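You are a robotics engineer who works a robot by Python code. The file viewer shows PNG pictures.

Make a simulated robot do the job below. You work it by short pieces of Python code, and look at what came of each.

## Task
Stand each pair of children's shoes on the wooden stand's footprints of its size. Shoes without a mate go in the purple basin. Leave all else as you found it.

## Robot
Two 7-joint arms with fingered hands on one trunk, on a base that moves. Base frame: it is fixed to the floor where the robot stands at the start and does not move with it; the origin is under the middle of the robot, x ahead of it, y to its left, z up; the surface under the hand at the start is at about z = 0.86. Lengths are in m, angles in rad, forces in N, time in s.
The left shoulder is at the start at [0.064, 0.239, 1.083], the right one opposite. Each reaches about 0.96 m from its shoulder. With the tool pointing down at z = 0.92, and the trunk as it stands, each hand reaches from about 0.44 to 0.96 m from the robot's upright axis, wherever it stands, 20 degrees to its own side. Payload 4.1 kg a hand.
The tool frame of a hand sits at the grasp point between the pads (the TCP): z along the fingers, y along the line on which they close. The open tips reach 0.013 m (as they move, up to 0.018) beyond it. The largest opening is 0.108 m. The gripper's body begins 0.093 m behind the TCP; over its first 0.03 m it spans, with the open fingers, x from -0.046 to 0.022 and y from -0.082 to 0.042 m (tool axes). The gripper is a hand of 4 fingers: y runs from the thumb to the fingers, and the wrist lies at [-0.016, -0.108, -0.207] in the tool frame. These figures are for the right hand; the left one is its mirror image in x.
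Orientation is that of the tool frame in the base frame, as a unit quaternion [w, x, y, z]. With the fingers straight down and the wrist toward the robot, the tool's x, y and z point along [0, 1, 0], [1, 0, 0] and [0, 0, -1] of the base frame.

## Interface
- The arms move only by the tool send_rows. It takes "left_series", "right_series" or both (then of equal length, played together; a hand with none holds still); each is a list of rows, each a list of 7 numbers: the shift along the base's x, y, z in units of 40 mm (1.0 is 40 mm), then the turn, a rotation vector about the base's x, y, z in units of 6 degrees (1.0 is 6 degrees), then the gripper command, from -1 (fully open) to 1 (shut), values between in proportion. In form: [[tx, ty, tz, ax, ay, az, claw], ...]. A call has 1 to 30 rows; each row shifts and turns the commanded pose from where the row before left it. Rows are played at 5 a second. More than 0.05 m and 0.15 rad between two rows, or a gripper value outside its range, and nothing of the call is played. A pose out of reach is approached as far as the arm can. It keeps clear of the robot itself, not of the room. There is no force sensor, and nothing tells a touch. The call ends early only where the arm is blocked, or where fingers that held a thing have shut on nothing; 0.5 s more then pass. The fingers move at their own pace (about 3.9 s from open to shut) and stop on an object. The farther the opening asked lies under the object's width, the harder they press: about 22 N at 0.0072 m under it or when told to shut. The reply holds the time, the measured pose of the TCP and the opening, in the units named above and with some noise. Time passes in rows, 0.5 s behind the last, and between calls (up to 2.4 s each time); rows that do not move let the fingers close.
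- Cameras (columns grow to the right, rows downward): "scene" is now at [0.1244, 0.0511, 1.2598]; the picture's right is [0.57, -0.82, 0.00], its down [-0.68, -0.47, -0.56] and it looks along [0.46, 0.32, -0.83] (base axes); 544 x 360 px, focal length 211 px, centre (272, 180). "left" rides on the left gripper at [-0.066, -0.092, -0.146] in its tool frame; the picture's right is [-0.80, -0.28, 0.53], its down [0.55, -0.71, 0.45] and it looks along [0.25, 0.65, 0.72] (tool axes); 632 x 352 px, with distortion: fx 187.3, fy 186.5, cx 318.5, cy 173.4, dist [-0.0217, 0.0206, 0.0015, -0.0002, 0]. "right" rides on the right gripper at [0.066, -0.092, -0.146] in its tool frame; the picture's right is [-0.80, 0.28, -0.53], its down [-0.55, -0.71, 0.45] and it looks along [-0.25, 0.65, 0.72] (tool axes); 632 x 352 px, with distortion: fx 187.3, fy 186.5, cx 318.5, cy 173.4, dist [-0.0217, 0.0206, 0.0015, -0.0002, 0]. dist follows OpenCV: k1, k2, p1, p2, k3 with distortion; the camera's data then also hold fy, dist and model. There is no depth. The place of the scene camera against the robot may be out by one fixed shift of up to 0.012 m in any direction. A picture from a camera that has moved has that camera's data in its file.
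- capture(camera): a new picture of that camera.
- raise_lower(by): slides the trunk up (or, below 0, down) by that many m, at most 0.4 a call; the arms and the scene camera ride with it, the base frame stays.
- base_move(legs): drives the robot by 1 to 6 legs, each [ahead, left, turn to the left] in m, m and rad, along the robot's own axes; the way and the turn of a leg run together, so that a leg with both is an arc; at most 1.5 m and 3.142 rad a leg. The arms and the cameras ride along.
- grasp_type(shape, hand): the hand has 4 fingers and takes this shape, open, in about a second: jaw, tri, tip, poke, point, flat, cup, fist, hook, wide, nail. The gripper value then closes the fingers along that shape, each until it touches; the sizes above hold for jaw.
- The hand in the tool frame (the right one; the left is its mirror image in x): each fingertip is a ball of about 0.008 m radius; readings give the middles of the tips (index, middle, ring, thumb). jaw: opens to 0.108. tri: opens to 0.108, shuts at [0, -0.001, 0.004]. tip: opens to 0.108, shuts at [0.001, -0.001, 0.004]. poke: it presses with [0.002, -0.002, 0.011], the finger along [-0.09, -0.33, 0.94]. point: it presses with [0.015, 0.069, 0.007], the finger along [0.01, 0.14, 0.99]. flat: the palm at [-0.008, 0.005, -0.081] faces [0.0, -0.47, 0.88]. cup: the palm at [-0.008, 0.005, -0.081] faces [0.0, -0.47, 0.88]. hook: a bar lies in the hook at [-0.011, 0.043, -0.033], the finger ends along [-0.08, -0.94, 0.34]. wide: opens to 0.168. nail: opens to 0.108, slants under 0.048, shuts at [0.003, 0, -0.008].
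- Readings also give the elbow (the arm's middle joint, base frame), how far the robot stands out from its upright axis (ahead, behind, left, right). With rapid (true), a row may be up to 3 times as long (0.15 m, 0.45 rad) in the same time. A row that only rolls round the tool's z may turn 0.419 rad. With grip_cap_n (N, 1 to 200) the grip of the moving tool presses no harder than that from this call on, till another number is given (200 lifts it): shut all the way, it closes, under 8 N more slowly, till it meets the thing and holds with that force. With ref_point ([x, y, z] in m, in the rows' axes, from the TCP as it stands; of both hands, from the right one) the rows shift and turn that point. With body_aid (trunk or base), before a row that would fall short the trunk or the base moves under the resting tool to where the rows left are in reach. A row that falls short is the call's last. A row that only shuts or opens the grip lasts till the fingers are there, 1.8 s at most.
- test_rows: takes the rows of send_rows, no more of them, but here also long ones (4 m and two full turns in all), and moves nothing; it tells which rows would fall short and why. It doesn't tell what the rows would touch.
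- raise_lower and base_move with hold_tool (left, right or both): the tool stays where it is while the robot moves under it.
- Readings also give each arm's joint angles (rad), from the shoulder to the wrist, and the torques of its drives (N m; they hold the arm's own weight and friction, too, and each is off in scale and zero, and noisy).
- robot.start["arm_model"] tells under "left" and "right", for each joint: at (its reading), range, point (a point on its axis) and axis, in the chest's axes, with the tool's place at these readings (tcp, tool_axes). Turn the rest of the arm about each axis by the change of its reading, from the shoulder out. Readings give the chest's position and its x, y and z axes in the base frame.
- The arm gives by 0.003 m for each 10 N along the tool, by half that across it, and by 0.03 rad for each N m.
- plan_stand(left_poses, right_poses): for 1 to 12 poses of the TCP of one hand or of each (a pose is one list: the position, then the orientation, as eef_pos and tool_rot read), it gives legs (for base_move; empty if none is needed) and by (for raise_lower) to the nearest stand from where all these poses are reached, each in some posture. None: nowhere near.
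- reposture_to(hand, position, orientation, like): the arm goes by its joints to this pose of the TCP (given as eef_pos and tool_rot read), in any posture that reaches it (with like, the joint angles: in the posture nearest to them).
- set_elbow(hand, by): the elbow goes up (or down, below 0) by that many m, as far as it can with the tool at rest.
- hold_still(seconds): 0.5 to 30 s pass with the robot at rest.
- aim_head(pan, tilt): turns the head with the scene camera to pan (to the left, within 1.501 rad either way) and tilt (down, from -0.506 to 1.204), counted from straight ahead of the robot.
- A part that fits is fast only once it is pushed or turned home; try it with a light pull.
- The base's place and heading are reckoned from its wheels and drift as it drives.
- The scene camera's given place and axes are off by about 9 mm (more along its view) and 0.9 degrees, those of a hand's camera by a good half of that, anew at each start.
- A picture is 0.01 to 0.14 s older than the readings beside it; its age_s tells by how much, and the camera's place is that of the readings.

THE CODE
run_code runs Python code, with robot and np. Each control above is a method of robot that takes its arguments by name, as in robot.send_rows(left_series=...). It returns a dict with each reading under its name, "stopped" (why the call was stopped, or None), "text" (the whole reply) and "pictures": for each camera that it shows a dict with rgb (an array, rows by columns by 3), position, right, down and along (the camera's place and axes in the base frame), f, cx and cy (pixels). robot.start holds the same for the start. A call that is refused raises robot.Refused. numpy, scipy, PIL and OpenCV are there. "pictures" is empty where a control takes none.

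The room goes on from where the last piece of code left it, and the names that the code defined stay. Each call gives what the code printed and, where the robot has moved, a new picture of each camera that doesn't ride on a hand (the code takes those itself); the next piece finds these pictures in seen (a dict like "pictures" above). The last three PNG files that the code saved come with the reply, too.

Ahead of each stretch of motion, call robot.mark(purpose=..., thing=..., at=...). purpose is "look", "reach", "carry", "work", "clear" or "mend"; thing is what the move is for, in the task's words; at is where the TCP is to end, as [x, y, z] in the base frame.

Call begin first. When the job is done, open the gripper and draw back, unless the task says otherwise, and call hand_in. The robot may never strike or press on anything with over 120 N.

Request:
begin()

```text
The code runs in /workdir/runs/start0.
time_s: 0.0
left_eef_pos: [0.3772, 0.5846, 1.123]
left_tool_rot: [-0.001, 0.707, 0.707, -0.002]
left_grip_width: 0.1075
left_shape: jaw
left_fingertips: [[-0.009, 0.0604, 0.0046], [0.011, 0.0625, 0.0038], [0.0288, 0.0623, -0.0003], [0.0073, -0.0608, 0.0025]]
left_joint angles: [-0.298, 1.466, 1.159, 2.066, 1.681, -1.773, 0.361]
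left_joint torques: [3.66, 18.88, 8.67, -2.12, -0.88, 0.86, 0.13]
left_elbow: [0.0369, 0.622, 1.072]
right_eef_pos: [0.5701, 0.005, 1.0921]
right_tool_rot: [0.0, 0.707, 0.708, -0.001]
right_grip_width: 0.1078
right_shape: jaw
right_fingertips: [[0.0094, 0.0609, 0.0039], [-0.0097, 0.0613, 0.0036], [-0.028, 0.0617, 0.0008], [-0.007, -0.0605, 0.0019]]
right_joint angles: [1.71, 0.702, -0.915, 1.709, -1.918, 1.806, -1.881]
right_joint torques: [20.21, 7.84, 10.19, -3.06, -0.03, -0.4, 0.11]
right_elbow: [0.449, -0.3324, 1.2124]
trunk travel left (down, up): [-0.588, 0.352]
robot x, y, heading: [0.0007, -0.0011, -0.005]
stands out: [0.653, 0.289, 0.691, 0.402]
chest position: [0.0035, 0.0028, 1.0814]
chest axes: [[1.0, 0.0, -0.003], [0.0, 1.0, -0.002], [0.003, 0.002, 1.0]]
head pan, tilt: [0.602, 0.969]
at 0 s; pictures: scene
```

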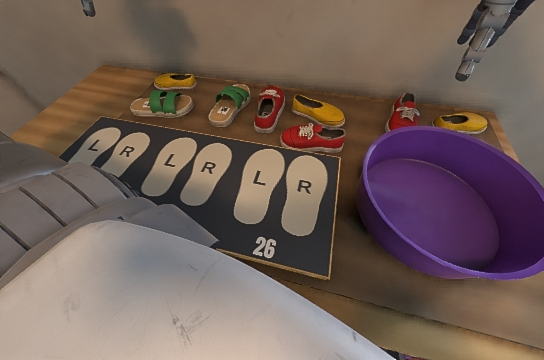

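```python
from PIL import Image
import json
print({k:v for k,v in robot.start.items() if k not in ('pictures','text')})
def save(p,name,s=2):
    im=Image.fromarray(p['rgb']); im=im.resize((im.width*s,im.height*s),Image.LANCZOS); im.save(name)
P={}
for c in ['scene','left','right']:
    r=robot.capture(camera=c)
    p=r['pictures'][c]; P[c]=p
    print({k:v for k,v in p.items() if k!='rgb'})
    save(p,c+'.png',3 if c=='scene' else 2)
```

```text
{'stopped': None, 'time_s': 0.0, 'left_eef_pos': [0.3772, 0.5846, 1.123], 'left_tool_rot': [-0.001, 0.707, 0.707, -0.002], 'left_grip_width': 0.1075, 'left_shape': 'jaw', 'left_fingertips': [[-0.009, 0.0604, 0.0046], [0.011, 0.0625, 0.0038], [0.0288, 0.0623, -0.0003], [0.0073, -0.0608, 0.0025]], 'left_joint angles': [-0.298, 1.466, 1.159, 2.066, 1.681, -1.773, 0.361], 'left_joint torques': [3.66, 18.88, 8.67, -2.12, -0.88, 0.86, 0.13], 'left_elbow': [0.0369, 0.622, 1.072], 'right_eef_pos': [0.5701, 0.005, 1.0921], 'right_tool_rot': [0.0, 0.707, 0.708, -0.001], 'right_grip_width': 0.1078, 'right_shape': 'jaw', 'right_fingertips': [[0.0094, 0.0609, 0.0039], [-0.0097, 0.0613, 0.0036], [-0.028, 0.0617, 0.0008], [-0.007, -0.0605, 0.0019]], 'right_joint angles': [1.71, 0.702, -0.915, 1.709, -1.918, 1.806, -1.881], 'right_joint torques': [20.21, 7.84, 10.19, -3.06, -0.03, -0.4, 0.11], 'right_elbow': [0.449, -0.3324, 1.2124], 'trunk travel left (down, up)': [-0.588, 0.352], 'robot x, y, heading': [0.0007, -0.0011, -0.005], 'stands out': [0.653, 0.289, 0.691, 0.402], 'chest position': [0.0035, 0.0028, 1.0814], 'chest axes': [[1.0, 0.0, -0.003], [0.0, 1.0, -0.002], [0.003, 0.002, 1.0]], 'head pan, tilt': [0.602, 0.969], 'arm_model': {'left': {'at': [-0.29775, 1.46695, 1.15855, 2.06717, 1.68145, -1.7736, 0.36163], 'range': [[-1.15192, 2.96706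], [-0.40143, 2.56563], [-2.56563, 2.56563], [0.03491, 2.51327], [-2.86234, 2.86234], [-2.00713, 2.00713], [-3.00197, 3.00197]], 'point': [[0.0668, 0.1635, 0.0008], [0.0604, 0.2368, 0.0019], [0.0472, 0.3505, -0.008], [0.0361, 0.6201, -0.0067], [0.1065, 0.6128, 0.0778], [0.2611, 0.5954, 0.2523], [0.2944, 0.5955, 0.2086]], 'axis': [[0.0009, -0.9547, -0.2974], [0.9568, 0.0872, -0.2772], [0.115, -0.9897, 0.0856], [0.7698, 0.0344, -0.6374], [-0.6069, 0.3489, -0.7141], [-0.2816, -0.9346, -0.2173], [-0.6058, -0.0024, 0.7956]], 'slides': [False, False, False, False, False, False, False], 'tcp': [0.3703, 0.5798, 0.0458], 'tool_axes': [[0.0001, 1.0, 0.0031], [1.0, -0.0001, 0.005], [0.005, 0.0031, -1.0]]}, 'right': {'at': [1.70955, 0.7018, -0.91508, 1.7078, -1.91847, 1.80607, -1.88094], 'range': [[-1.15192, 2.96706], [-0.40143, 2.56563], [-2.56563, 2.56563], [0.03491, 2.51327], [-2.86234, 2.86234], [-2.00713, 2.00713], [-3.00197, 3.00197]], 'point': [[0.0668, -0.1678, 0.0002], [0.0882, -0.2342, 0.0237], [0.1928, -0.2728, 0.0512], [0.4439, -0.335, 0.1281], [0.4834, -0.244, 0.1763], [0.4553, -0.0164, 0.2214], [0.4886, -0.0162, 0.1776]], 'axis': [[-0.0009, -0.9559, 0.2936], [0.1412, -0.2908, -0.9463], [0.9108, -0.3365, 0.2393], [-0.3485, -0.3156, 0.8826], [0.0949, 0.9249, 0.3682], [-0.758, 0.3069, -0.5756], [0.6054, 0.0026, -0.7959]], 'slides': [False, False, False, False, False, False, False], 'tcp': [0.5644, 0.0005, 0.015], 'tool_axes': [[-0.0002, 1.0, 0.0032], [1.0, 0.0001, 0.0045], [0.0045, 0.0032, -1.0]]}}}
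{'position': array([0.1244, 0.0511, 1.2598]), 'right': array([ 0.5669, -0.8238,  0.    ]), 'down': array([-0.6803, -0.4681, -0.564 ]), 'along': array([ 0.4646,  0.3197, -0.8258]), 'f': 210.8, 'cx': 272.0, 'cy': 180.0, 'age_s': 0.126}
{'position': array([0.2865, 0.5183, 1.2683]), 'right': array([-0.283 , -0.7993, -0.5301]), 'down': array([-0.7061,  0.5478, -0.4488]), 'along': array([ 0.649 ,  0.2473, -0.7194]), 'f': 187.3, 'cx': 318.5, 'cy': 173.4, 'fy': 186.5, 'dist': array([-0.0217,  0.0206,  0.0015, -0.0002,  0.    ]), 'model': 'radial', 'age_s': 0.133}
{'position': array([0.4789, 0.0706, 1.2382]), 'right': array([ 0.2843, -0.7973,  0.5324]), 'down': array([-0.7063, -0.5497, -0.4461]), 'along': array([ 0.6483, -0.2492, -0.7195]), 'f': 187.3, 'cx': 318.5, 'cy': 173.4, 'fy': 186.5, 'dist': array([-0.0217,  0.0206,  0.0015, -0.0002,  0.    ]), 'model': 'radial', 'age_s': 0.133}
at 0 s; pictures: scene.png, left.png, right.png
```

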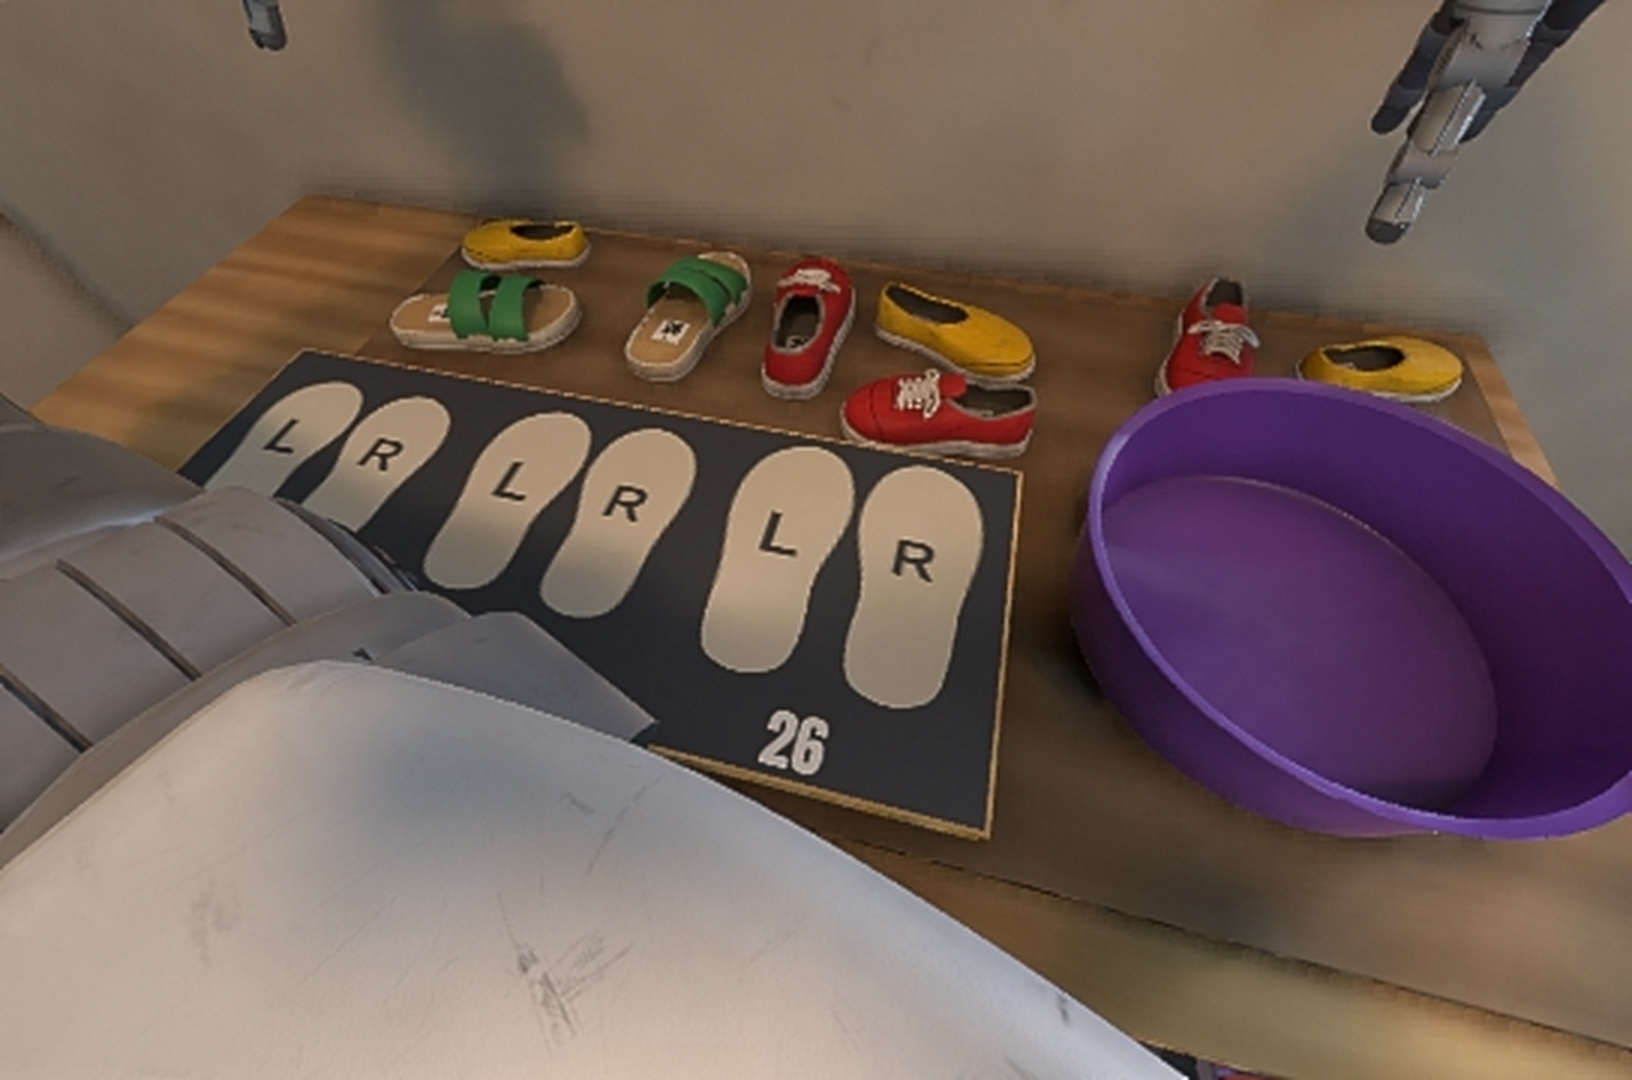

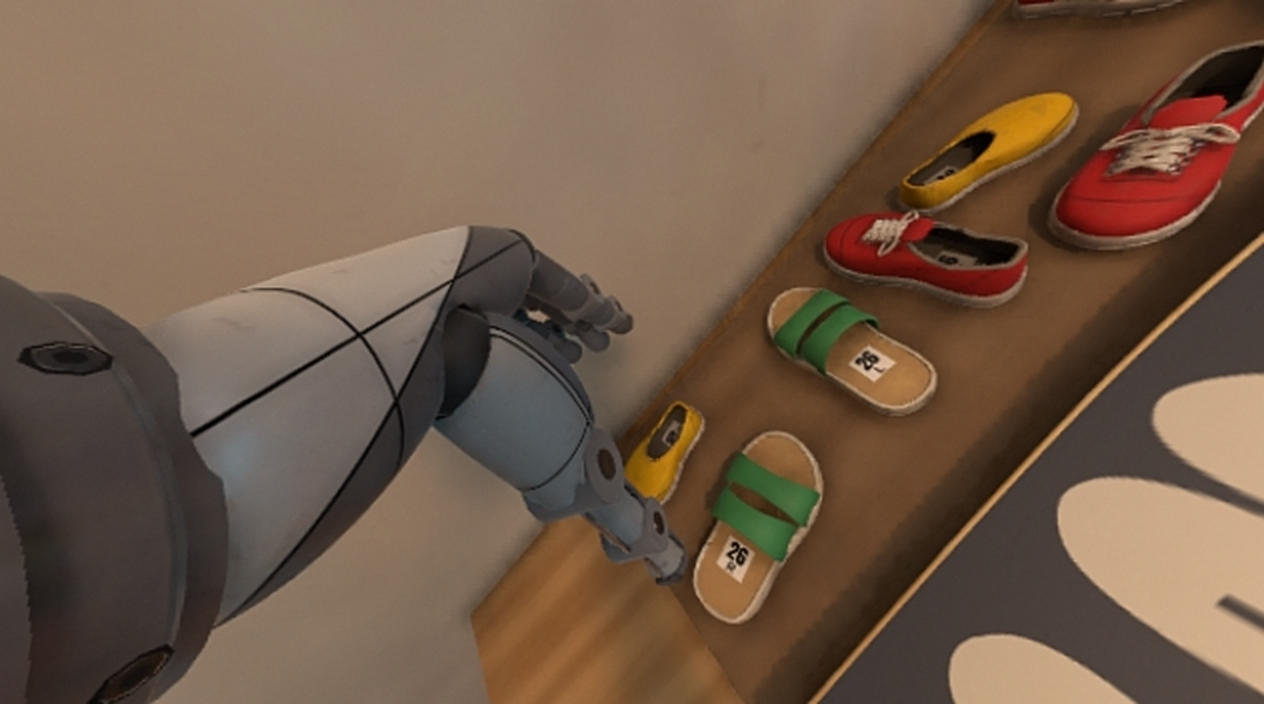

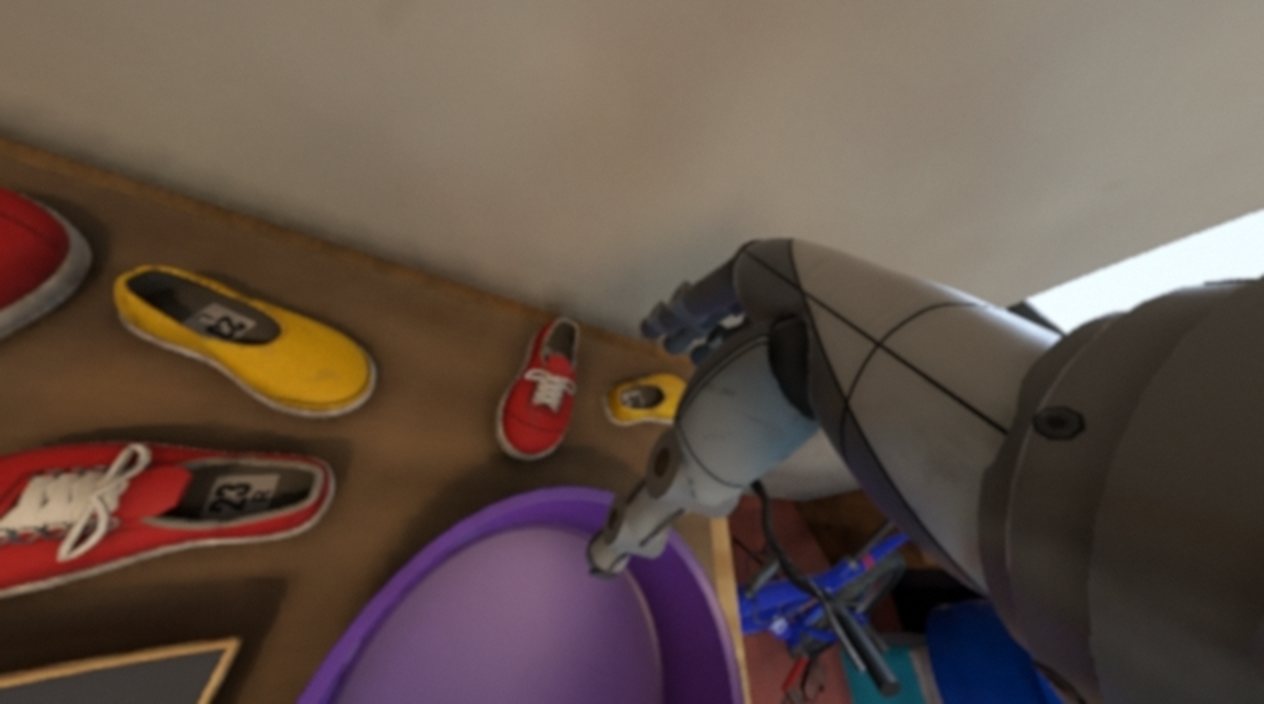

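```python
import cv2
def cap(c,n=1):
    ims=[]
    for i in range(n):
        p=robot.capture(camera=c)['pictures'][c]; ims.append(p['rgb'].astype(float))
    p=dict(p); p['rgb']=np.clip(np.mean(ims,0),0,255).astype(np.uint8); return p
def crop(p,box,s=6,gamma=1.0):
    x0,y0,x1,y1=box
    a=p['rgb'][y0:y1,x0:x1].astype(float)/255
    a=(a**gamma*255).astype(np.uint8)
    return Image.fromarray(cv2.resize(a,None,fx=s,fy=s,interpolation=cv2.INTER_CUBIC))
def ray(p,uv):
    uv=np.array(uv,float).reshape(-1,2)
    if 'dist' in p:
        K=np.array([[p['f'],0,p['cx']],[0,p['fy'],p['cy']],[0,0,1]])
        n=cv2.undistortPointsIter(uv.reshape(-1,1,2),K,np.array(p['dist'],float),None,None,(3,100,1e-9)).reshape(-1,2)
    else:
        n=(uv-[p['cx'],p['cy']])/p['f']
    d=n[:,:1]*p['right']+n[:,1:]*p['down']+p['along']
    return d/np.linalg.norm(d,axis=1,keepdims=True)
def onz(p,uv,z):
    d=ray(p,uv); t=(z-p['position'][2])/d[:,2]
    return (p['position']+d*t[:,None]).squeeze()
def proj(p,X):
    X=np.array(X,float).reshape(-1,3)-p['position']
    zc=X@p['along']; x=X@p['right']/zc; y=X@p['down']/zc
    if 'dist' in p:
        k1,k2,p1,p2,k3=p['dist']; r2=x*x+y*y; k=1+k1*r2+k2*r2*r2+k3*r2**3
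        xd=x*k+2*p1*x*y+p2*(r2+2*x*x); yd=y*k+p1*(r2+2*y*y)+2*p2*x*y
        o=np.c_[xd*p['f']+p['cx'],yd*p['fy']+p['cy']]
    else: o=np.c_[x*p['f']+p['cx'],y*p['f']+p['cy']]
    o[zc<=0.01]=-1e4
    return o
def tri(obs):
    A=np.zeros((3,3));b=np.zeros(3)
    for p,uv in obs:
        d=ray(p,uv)[0]; M=np.eye(3)-np.outer(d,d); A+=M; b+=M@p['position']
    X=np.linalg.solve(A,b)
    res=[np.linalg.norm(np.cross(X-p['position'],ray(p,uv)[0])) for p,uv in obs]
    return X.round(4),np.round(res,4)
def ortho(p,z,xr,yr,res=0.001,grid=0.05):
    # image: up = +x, left = +y
    xs=np.arange(xr[1],xr[0],-res); ys=np.arange(yr[1],yr[0],-res)
    X,Y=np.meshgrid(xs,ys,indexing='ij')
    uv=proj(p,np.c_[X.ravel(),Y.ravel(),np.full(X.size,z)]).astype(np.float32)
    im=cv2.remap(p['rgb'],uv[:,0].reshape(X.shape),uv[:,1].reshape(X.shape),cv2.INTER_CUBIC)
    im=np.ascontiguousarray(im)
    if grid:
        ov=im.copy()
        for gx in np.arange(np.ceil(xr[0]/grid)*grid,xr[1],grid):
            r=int(round((xr[1]-gx)/res)); cv2.line(ov,(0,r),(im.shape[1],r),(0,255,255),1)
        for gy in np.arange(np.ceil(yr[0]/grid)*grid,yr[1],grid):
            c=int(round((yr[1]-gy)/res)); cv2.line(ov,(c,0),(c,im.shape[0]),(0,255,255),1)
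        im=cv2.addWeighted(ov,0.3,im,0.7,0)
        for gx in np.arange(np.ceil(xr[0]/grid)*grid,xr[1],grid):
            r=int(round((xr[1]-gx)/res)); cv2.putText(im,'%.2f'%gx,(2,r-2),0,0.4,(255,255,255),1)
        for gy in np.arange(np.ceil(yr[0]/grid)*grid,yr[1],grid):
            c=int(round((yr[1]-gy)/res)); cv2.putText(im,'%.2f'%gy,(c+2,12),0,0.4,(255,255,255),1)
    return Image.fromarray(im)
S0=cap('scene',6);L0=cap('left',6);R0=cap('right',6)
r=robot.capture(camera='scene'); print(r['time_s'])
crop(L0,(290,30,560,330),5,0.7).save('a.png')
crop(R0,(30,110,370,300),5,0.7).save('b.png')
crop(S0,(110,55,510,175),4,0.8).save('c.png')
```

```text
Traceback (most recent call last):
  File "code2", line 62, in <module>
    r=robot.capture(camera='scene'); print(r['time_s'])
                                           ~^^^^^^^^^^
KeyError: 'time_s'
at 0 s; pictures: none, as the robot has not moved
```

```python
print(r.keys(), r['text'])
crop(L0,(290,30,560,330),4,0.7).save('a.png')
crop(R0,(30,110,370,300),5,0.7).save('b.png')
crop(S0,(110,55,510,175),4,0.8).save('c.png')
```

```text
dict_keys(['stopped', 'text', 'taken', 'pictures']) taken
at 0 s; pictures: a.png, b.png, c.png
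```

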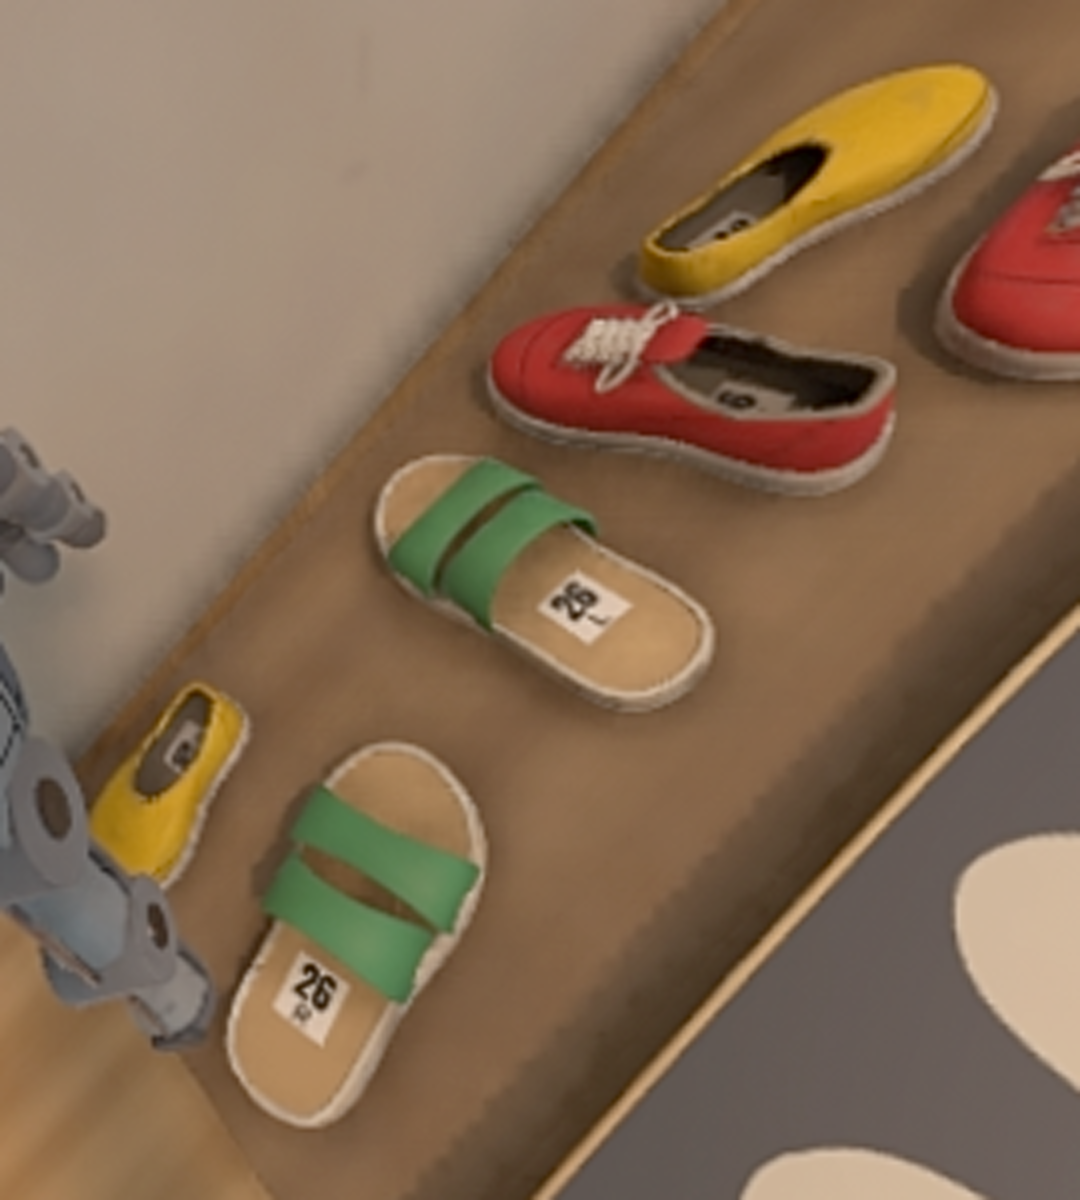

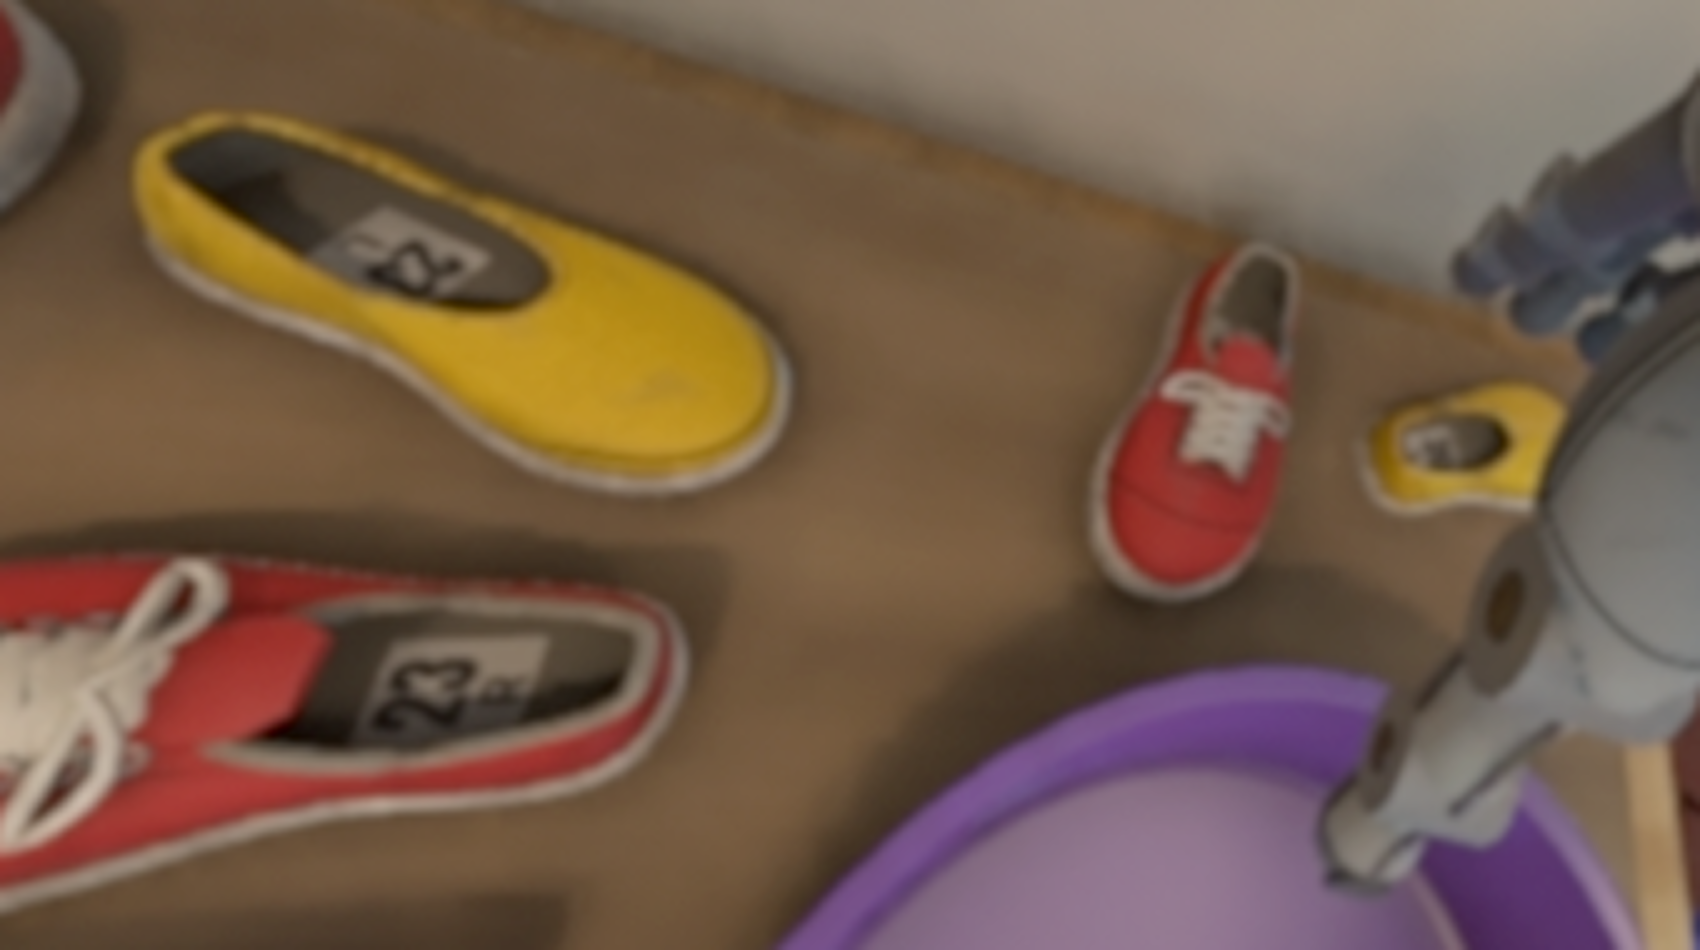

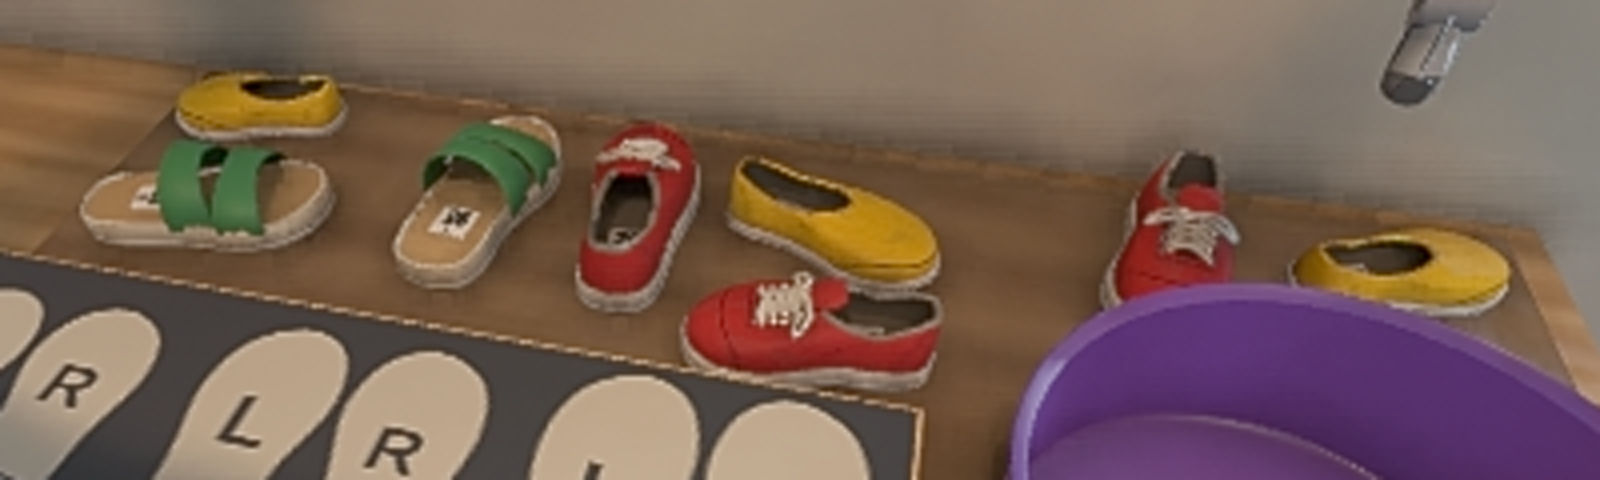

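```python
# label centres
print('G2 label',tri([(S0,(110+455/4,55+221/4)),(L0,(290+585/4,30+605/4))]))
print('stand corner far right',tri([(S0,(110+921/4,55+410/4)),(R0,(238/2,640/2))]))
print('R2 bow',tri([(S0,(110+800/4,55+300/4)),(R0,(30+95/5,110+690/5)),(L0,(1185/2,135/2))]))
ortho(S0,0.86,(0.0,1.0),(-0.45,1.1),0.001).save('a.png')
ortho(L0,0.86,(0.2,0.9),(-0.1,1.0),0.001).save('b.png')
ortho(R0,0.86,(0.2,0.95),(-0.45,0.5),0.001).save('c.png')
```

```text
G2 label (array([0.4447, 0.4343, 0.8902]), array([0.0029, 0.0029]))
stand corner far right (array([0.4423, 0.0991, 0.9223]), array([0.0026, 0.0026]))
R2 bow (array([0.4729, 0.1896, 0.9263]), array([0.0033, 0.0053, 0.0057]))
at 0 s; pictures: a.png, b.png, c.png
```

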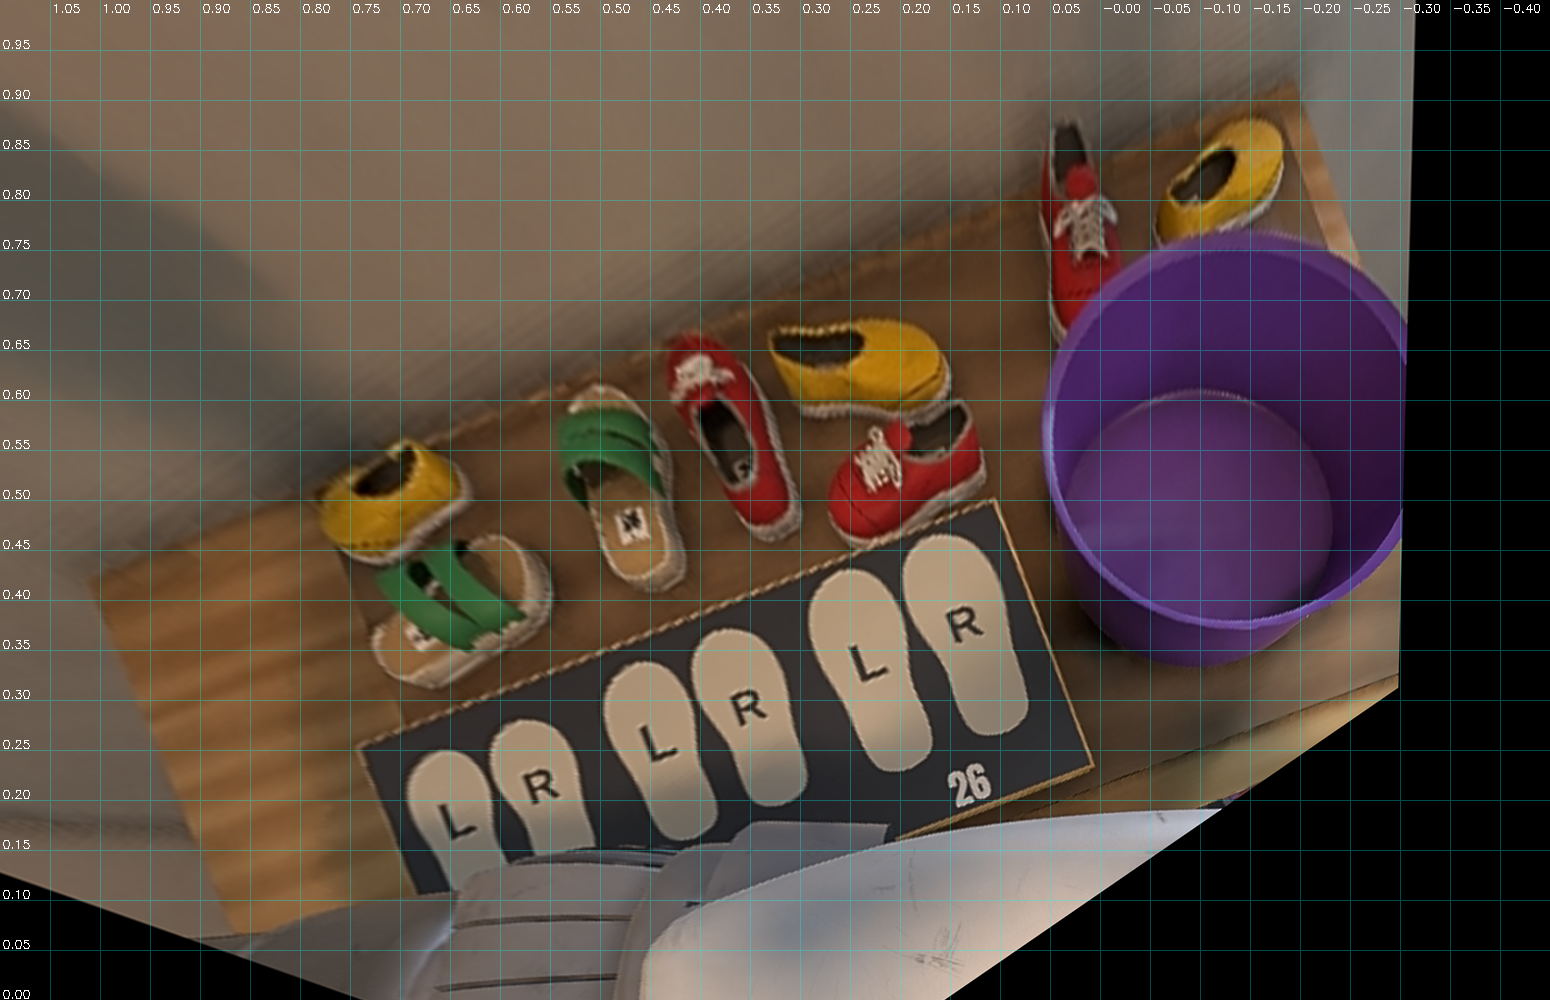

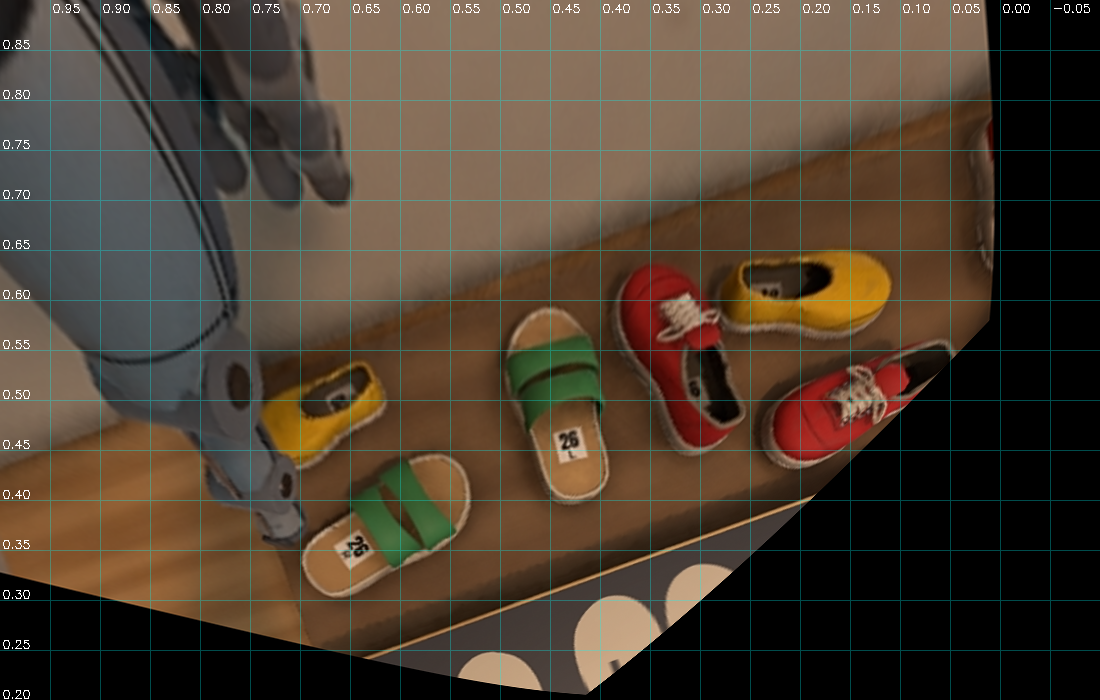

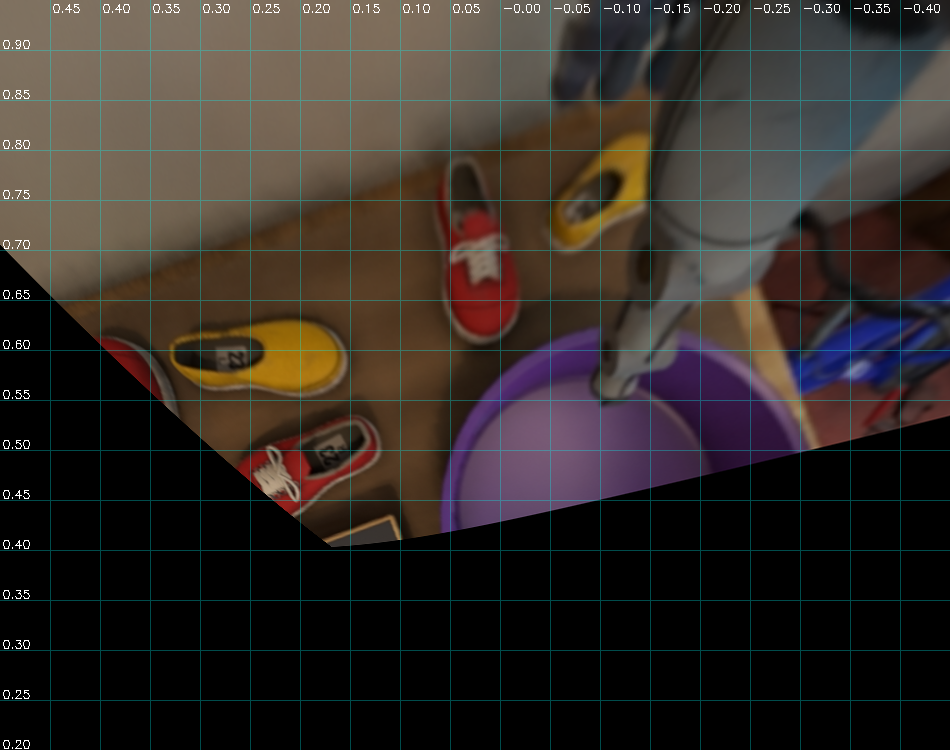

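```python
from scipy.spatial.transform import Rotation as Rot
from scipy.optimize import least_squares
AM=robot.start['arm_model']
def rod(a,t):
    K=np.array([[0,-a[2],a[1]],[a[2],0,-a[0]],[-a[1],a[0],0]])
    return np.eye(3)+np.sin(t)*K+(1-np.cos(t))*K@K
AMn={h:dict(at=np.array(AM[h]['at']),pt=np.array(AM[h]['point']),ax=np.array(AM[h]['axis'])/np.linalg.norm(AM[h]['axis'],axis=1,keepdims=True),rg=np.array(AM[h]['range']),tcp=np.array(AM[h]['tcp']),R=np.array(AM[h]['tool_axes']).T) for h in AM}
def fk(h,q):
    m=AMn[h]; R=np.eye(3); t=np.zeros(3); pts=[]
    for i in range(7):
        pts.append(R@m['pt'][i]+t)
        Ri=rod(m['ax'][i],q[i]-m['at'][i]); ti=m['pt'][i]-Ri@m['pt'][i]
        t=R@ti+t; R=R@Ri
    return R@m['tcp']+t,R@m['R'],np.array(pts)
def Rz(d): return Rot.from_euler('z',d,degrees=True).as_matrix()
R0d=np.array([[0,1,0],[1,0,0],[0,0,-1.]]).T
def Rtool(psi,lean=0,roll=0):
    # psi: direction of tool y; lean>0: fingertips point forward (along y), 
    return Rz(psi)@Rot.from_euler('y',-lean,degrees=True).as_matrix()@Rot.from_euler('x',roll,degrees=True).as_matrix()@R0d
def ik(h,p,R,base=(0,0,0),dz=0,q0=None,mar=0.08):
    m=AMn[h]; B=Rz(base[2]); pc=B.T@(np.array(p)-[base[0],base[1],0])-[0.0035,0.0028,1.079+dz]; Rc=B.T@R
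    q0=m['at'] if q0 is None else q0
    lo=m['rg'][:,0]+mar; hi=m['rg'][:,1]-mar
    def f(q):
        a,b,_=fk(h,q); return np.r_[a-pc,0.3*Rot.from_matrix(b@Rc.T).as_rotvec(),0.001*(q-q0)]
    s=least_squares(f,np.clip(q0,lo+1e-3,hi-1e-3),bounds=(lo,hi),max_nfev=60)
    return s.x,np.linalg.norm(s.fun[:6])
print(fk('left',AMn['left']['at'])[:2])
fp={'20L':(283,437),'20R':(380,457),'23L':(510,490),'23R':(622,510),'26L':(778,545),'26R':(912,570)}
FP0={k:onz(S0,np.array(v)/3,0.92) for k,v in fp.items()}
TU=Rz(20)
for k,v in FP0.items(): print(k,v.round(3),(TU.T@v).round(3))
SH0={'Y1':(0.478,0.68,115),'G1':(0.375,0.61,-54),'G2':(0.49,0.44,10),'R1':(0.53,0.345,20),'Y2':(0.595,0.23,-92),'R2':(0.485,0.19,113),'R3':(0.685,0.027,190),'Y3':(0.75,-0.10,-48)}
for k,v in SH0.items(): print(k,(TU.T@np.array([v[0],v[1],0])).round(3),v[2]-20)
import time
t0=time.time()
def rng(h,p,base,dz):
    out=[]
    s=1 if h=='right' else -1
    st=20+30*s
    q,e=ik(h,p,Rtool(st),base,dz); qs=q
    ok={st:e<0.003}
    for d in (1,-1):
        q=qs
        for a in range(st+15*d,20+136*d,15*d):
            q,e=ik(h,p,Rtool(a),base,dz,q); ok[a]=e<0.003
    return ''.join(('|' if a==20 else '')+('#' if ok[a] else '.') for a in sorted(ok))
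for base,dz in [((0,0,0),0.3)]:
    print(base,dz)
    for k,v in FP0.items(): print(k,rng('left',v+[0,0,0.03],base,dz),rng('right',v+[0,0,0.03],base,dz))
    for k,v in SH0.items(): print(k,'',rng('left',[v[0],v[1],0.89],base,dz),rng('right',[v[0],v[1],0.89],base,dz))
print(time.time()-t0)
```

```text
(array([0.3703, 0.5798, 0.0458]), array([[ 1.0e-04,  1.0e+00,  5.0e-03],
       [ 1.0e+00, -1.0e-04,  3.1e-03],
       [ 3.1e-03,  5.0e-03, -1.0e+00]]))
20L [0.17  0.556 0.92 ] [0.349 0.464 0.92 ]
20R [0.198 0.48  0.92 ] [0.35  0.383 0.92 ]
23L [0.231 0.38  0.92 ] [0.347 0.278 0.92 ]
23R [0.262 0.304 0.92 ] [0.35  0.196 0.92 ]
26L [0.298 0.201 0.92 ] [0.349 0.087 0.92 ]
26R [0.331 0.12  0.92 ] [ 0.352 -0.001  0.92 ]
Y1 [0.682 0.476 0.   ] 95
G1 [0.561 0.445 0.   ] -74
G2 [0.611 0.246 0.   ] -10
R1 [0.616 0.143 0.   ] 0
Y2 [0.638 0.013 0.   ] -112
R2 [0.521 0.013 0.   ] 93
R3 [ 0.653 -0.209  0.   ] 170
Y3 [ 0.671 -0.35   0.   ] -68
(0, 0, 0) 0.3
20L #########|########## .........|..........
20R #########|###..##### .........|..........
23L #########|....###... .........|....##....
23R ...####..|...###.... .........|.#####....
26L ######...|.####..... ......###|##########
26R ###....##|####...... #########|##########
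Y1  ...######|########## .........|..........
G1  #########|########## .........|..........
G2  #########|########## .........|..........
R1  #########|########## .........|.##.......
Y2  #########|########## ......###|###.......
R2  #########|######.... ....#####|####.###..
R3  #########|######.... ...######|##..#.....
Y3  ....#####|#......... ...######|#..#......
11.925408840179443
at 0 s; pictures: none, as the robot has not moved
```

```python
def q2R(q): return Rot.from_quat([q[1],q[2],q[3],q[0]]).as_matrix()
def R2q(R):
    q=Rot.from_matrix(R).as_quat(); return [float(q[3]),float(q[0]),float(q[1]),float(q[2])]
ST=dict(robot.start)
def pose(h): return np.array(ST[h+'_eef_pos']),q2R(ST[h+'_tool_rot'])
def longrows(h,wps,start=None):
    p,R=start or pose(h); rows=[]
    for p2,R2 in wps:
        rows.append([*map(float,(np.array(p2)-p)/0.04),*map(float,np.degrees(Rot.from_matrix(R2@R.T).as_rotvec())/6),-1.0]); p,R=np.array(p2),R2
    return rows
def emu(h,seq,b,dz):
    # seq in table frame (u,v,z,psi); b=(u,v,heading) in table frame
    B=Rz(b[2]); w=[(B.T@np.array([u-b[0],v-b[1],z-dz]),Rtool(ps-b[2])) for u,v,z,ps in seq]
    return robot.test_rows(**{h+'_series':longrows(h,w)})
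def job(a,pa,b,pb,zb=0.945):
    return [(a[0],a[1],1.03,pa),(a[0],a[1],0.885,pa),(a[0],a[1],1.04,pa),((a[0]+b[0])/2,(a[1]+b[1])/2,1.04,(pa+pb)/2),(b[0],b[1],1.04,pb),(b[0],b[1],zb,pb)]
t0=time.time()
r=emu('left',job((0.561,0.445),16,(0.33,0.0),90),(-0.12,0.1,0),0.28); print({k:v for k,v in r.items()}); print(time.time()-t0)
r=emu('right',job((0.671,-0.35),22,(0.33,0.46),90),(-0.12,0.1,0),0.28); print(r['text']); print(time.time()-t0)
```

```text
{'stopped': None, 'text': 'left hand would fall short: row 5, 6 (row 5: joint 6, 7 at its end (1 is at the shoulder); short by 0.159 m and 0.401 rad; another posture of the arm reaches the last pose; with body_aid the robot looks for a place from which the rows are in reach)\nleft fingertips at the last pose, as now bent (base frame): [[0.458, -0.04, 0.662], [0.439, -0.039, 0.662], [0.421, -0.039, 0.666], [0.442, -0.162, 0.663]]', 'left hand would fall short': 'row 5, 6 (row 5: joint 6, 7 at its end (1 is at the shoulder); short by 0.159 m and 0.401 rad; another posture of the arm reaches the last pose; with body_aid the robot looks for a place from which the rows are in reach)', 'left fingertips at the last pose, as now bent (base frame)': [[0.458, -0.04, 0.662], [0.439, -0.039, 0.662], [0.421, -0.039, 0.666], [0.442, -0.162, 0.663]], 'pictures': {}}
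0.5990903377532959
right hand would fall short: row 1, 2, 3, 4, 5, 6 (row 1: joint 7 at its end (1 is at the shoulder); short by 0.161 m and 0.105 rad; another posture of the arm reaches the last pose; with body_aid the robot looks for a place from which the rows are in reach)
right fingertips at the last pose, as now bent (base frame): [[0.441, 0.42, 0.662], [0.46, 0.421, 0.662], [0.478, 0.421, 0.666], [0.457, 0.298, 0.664]]
1.768284797668457
at 0 s; pictures: scene
```

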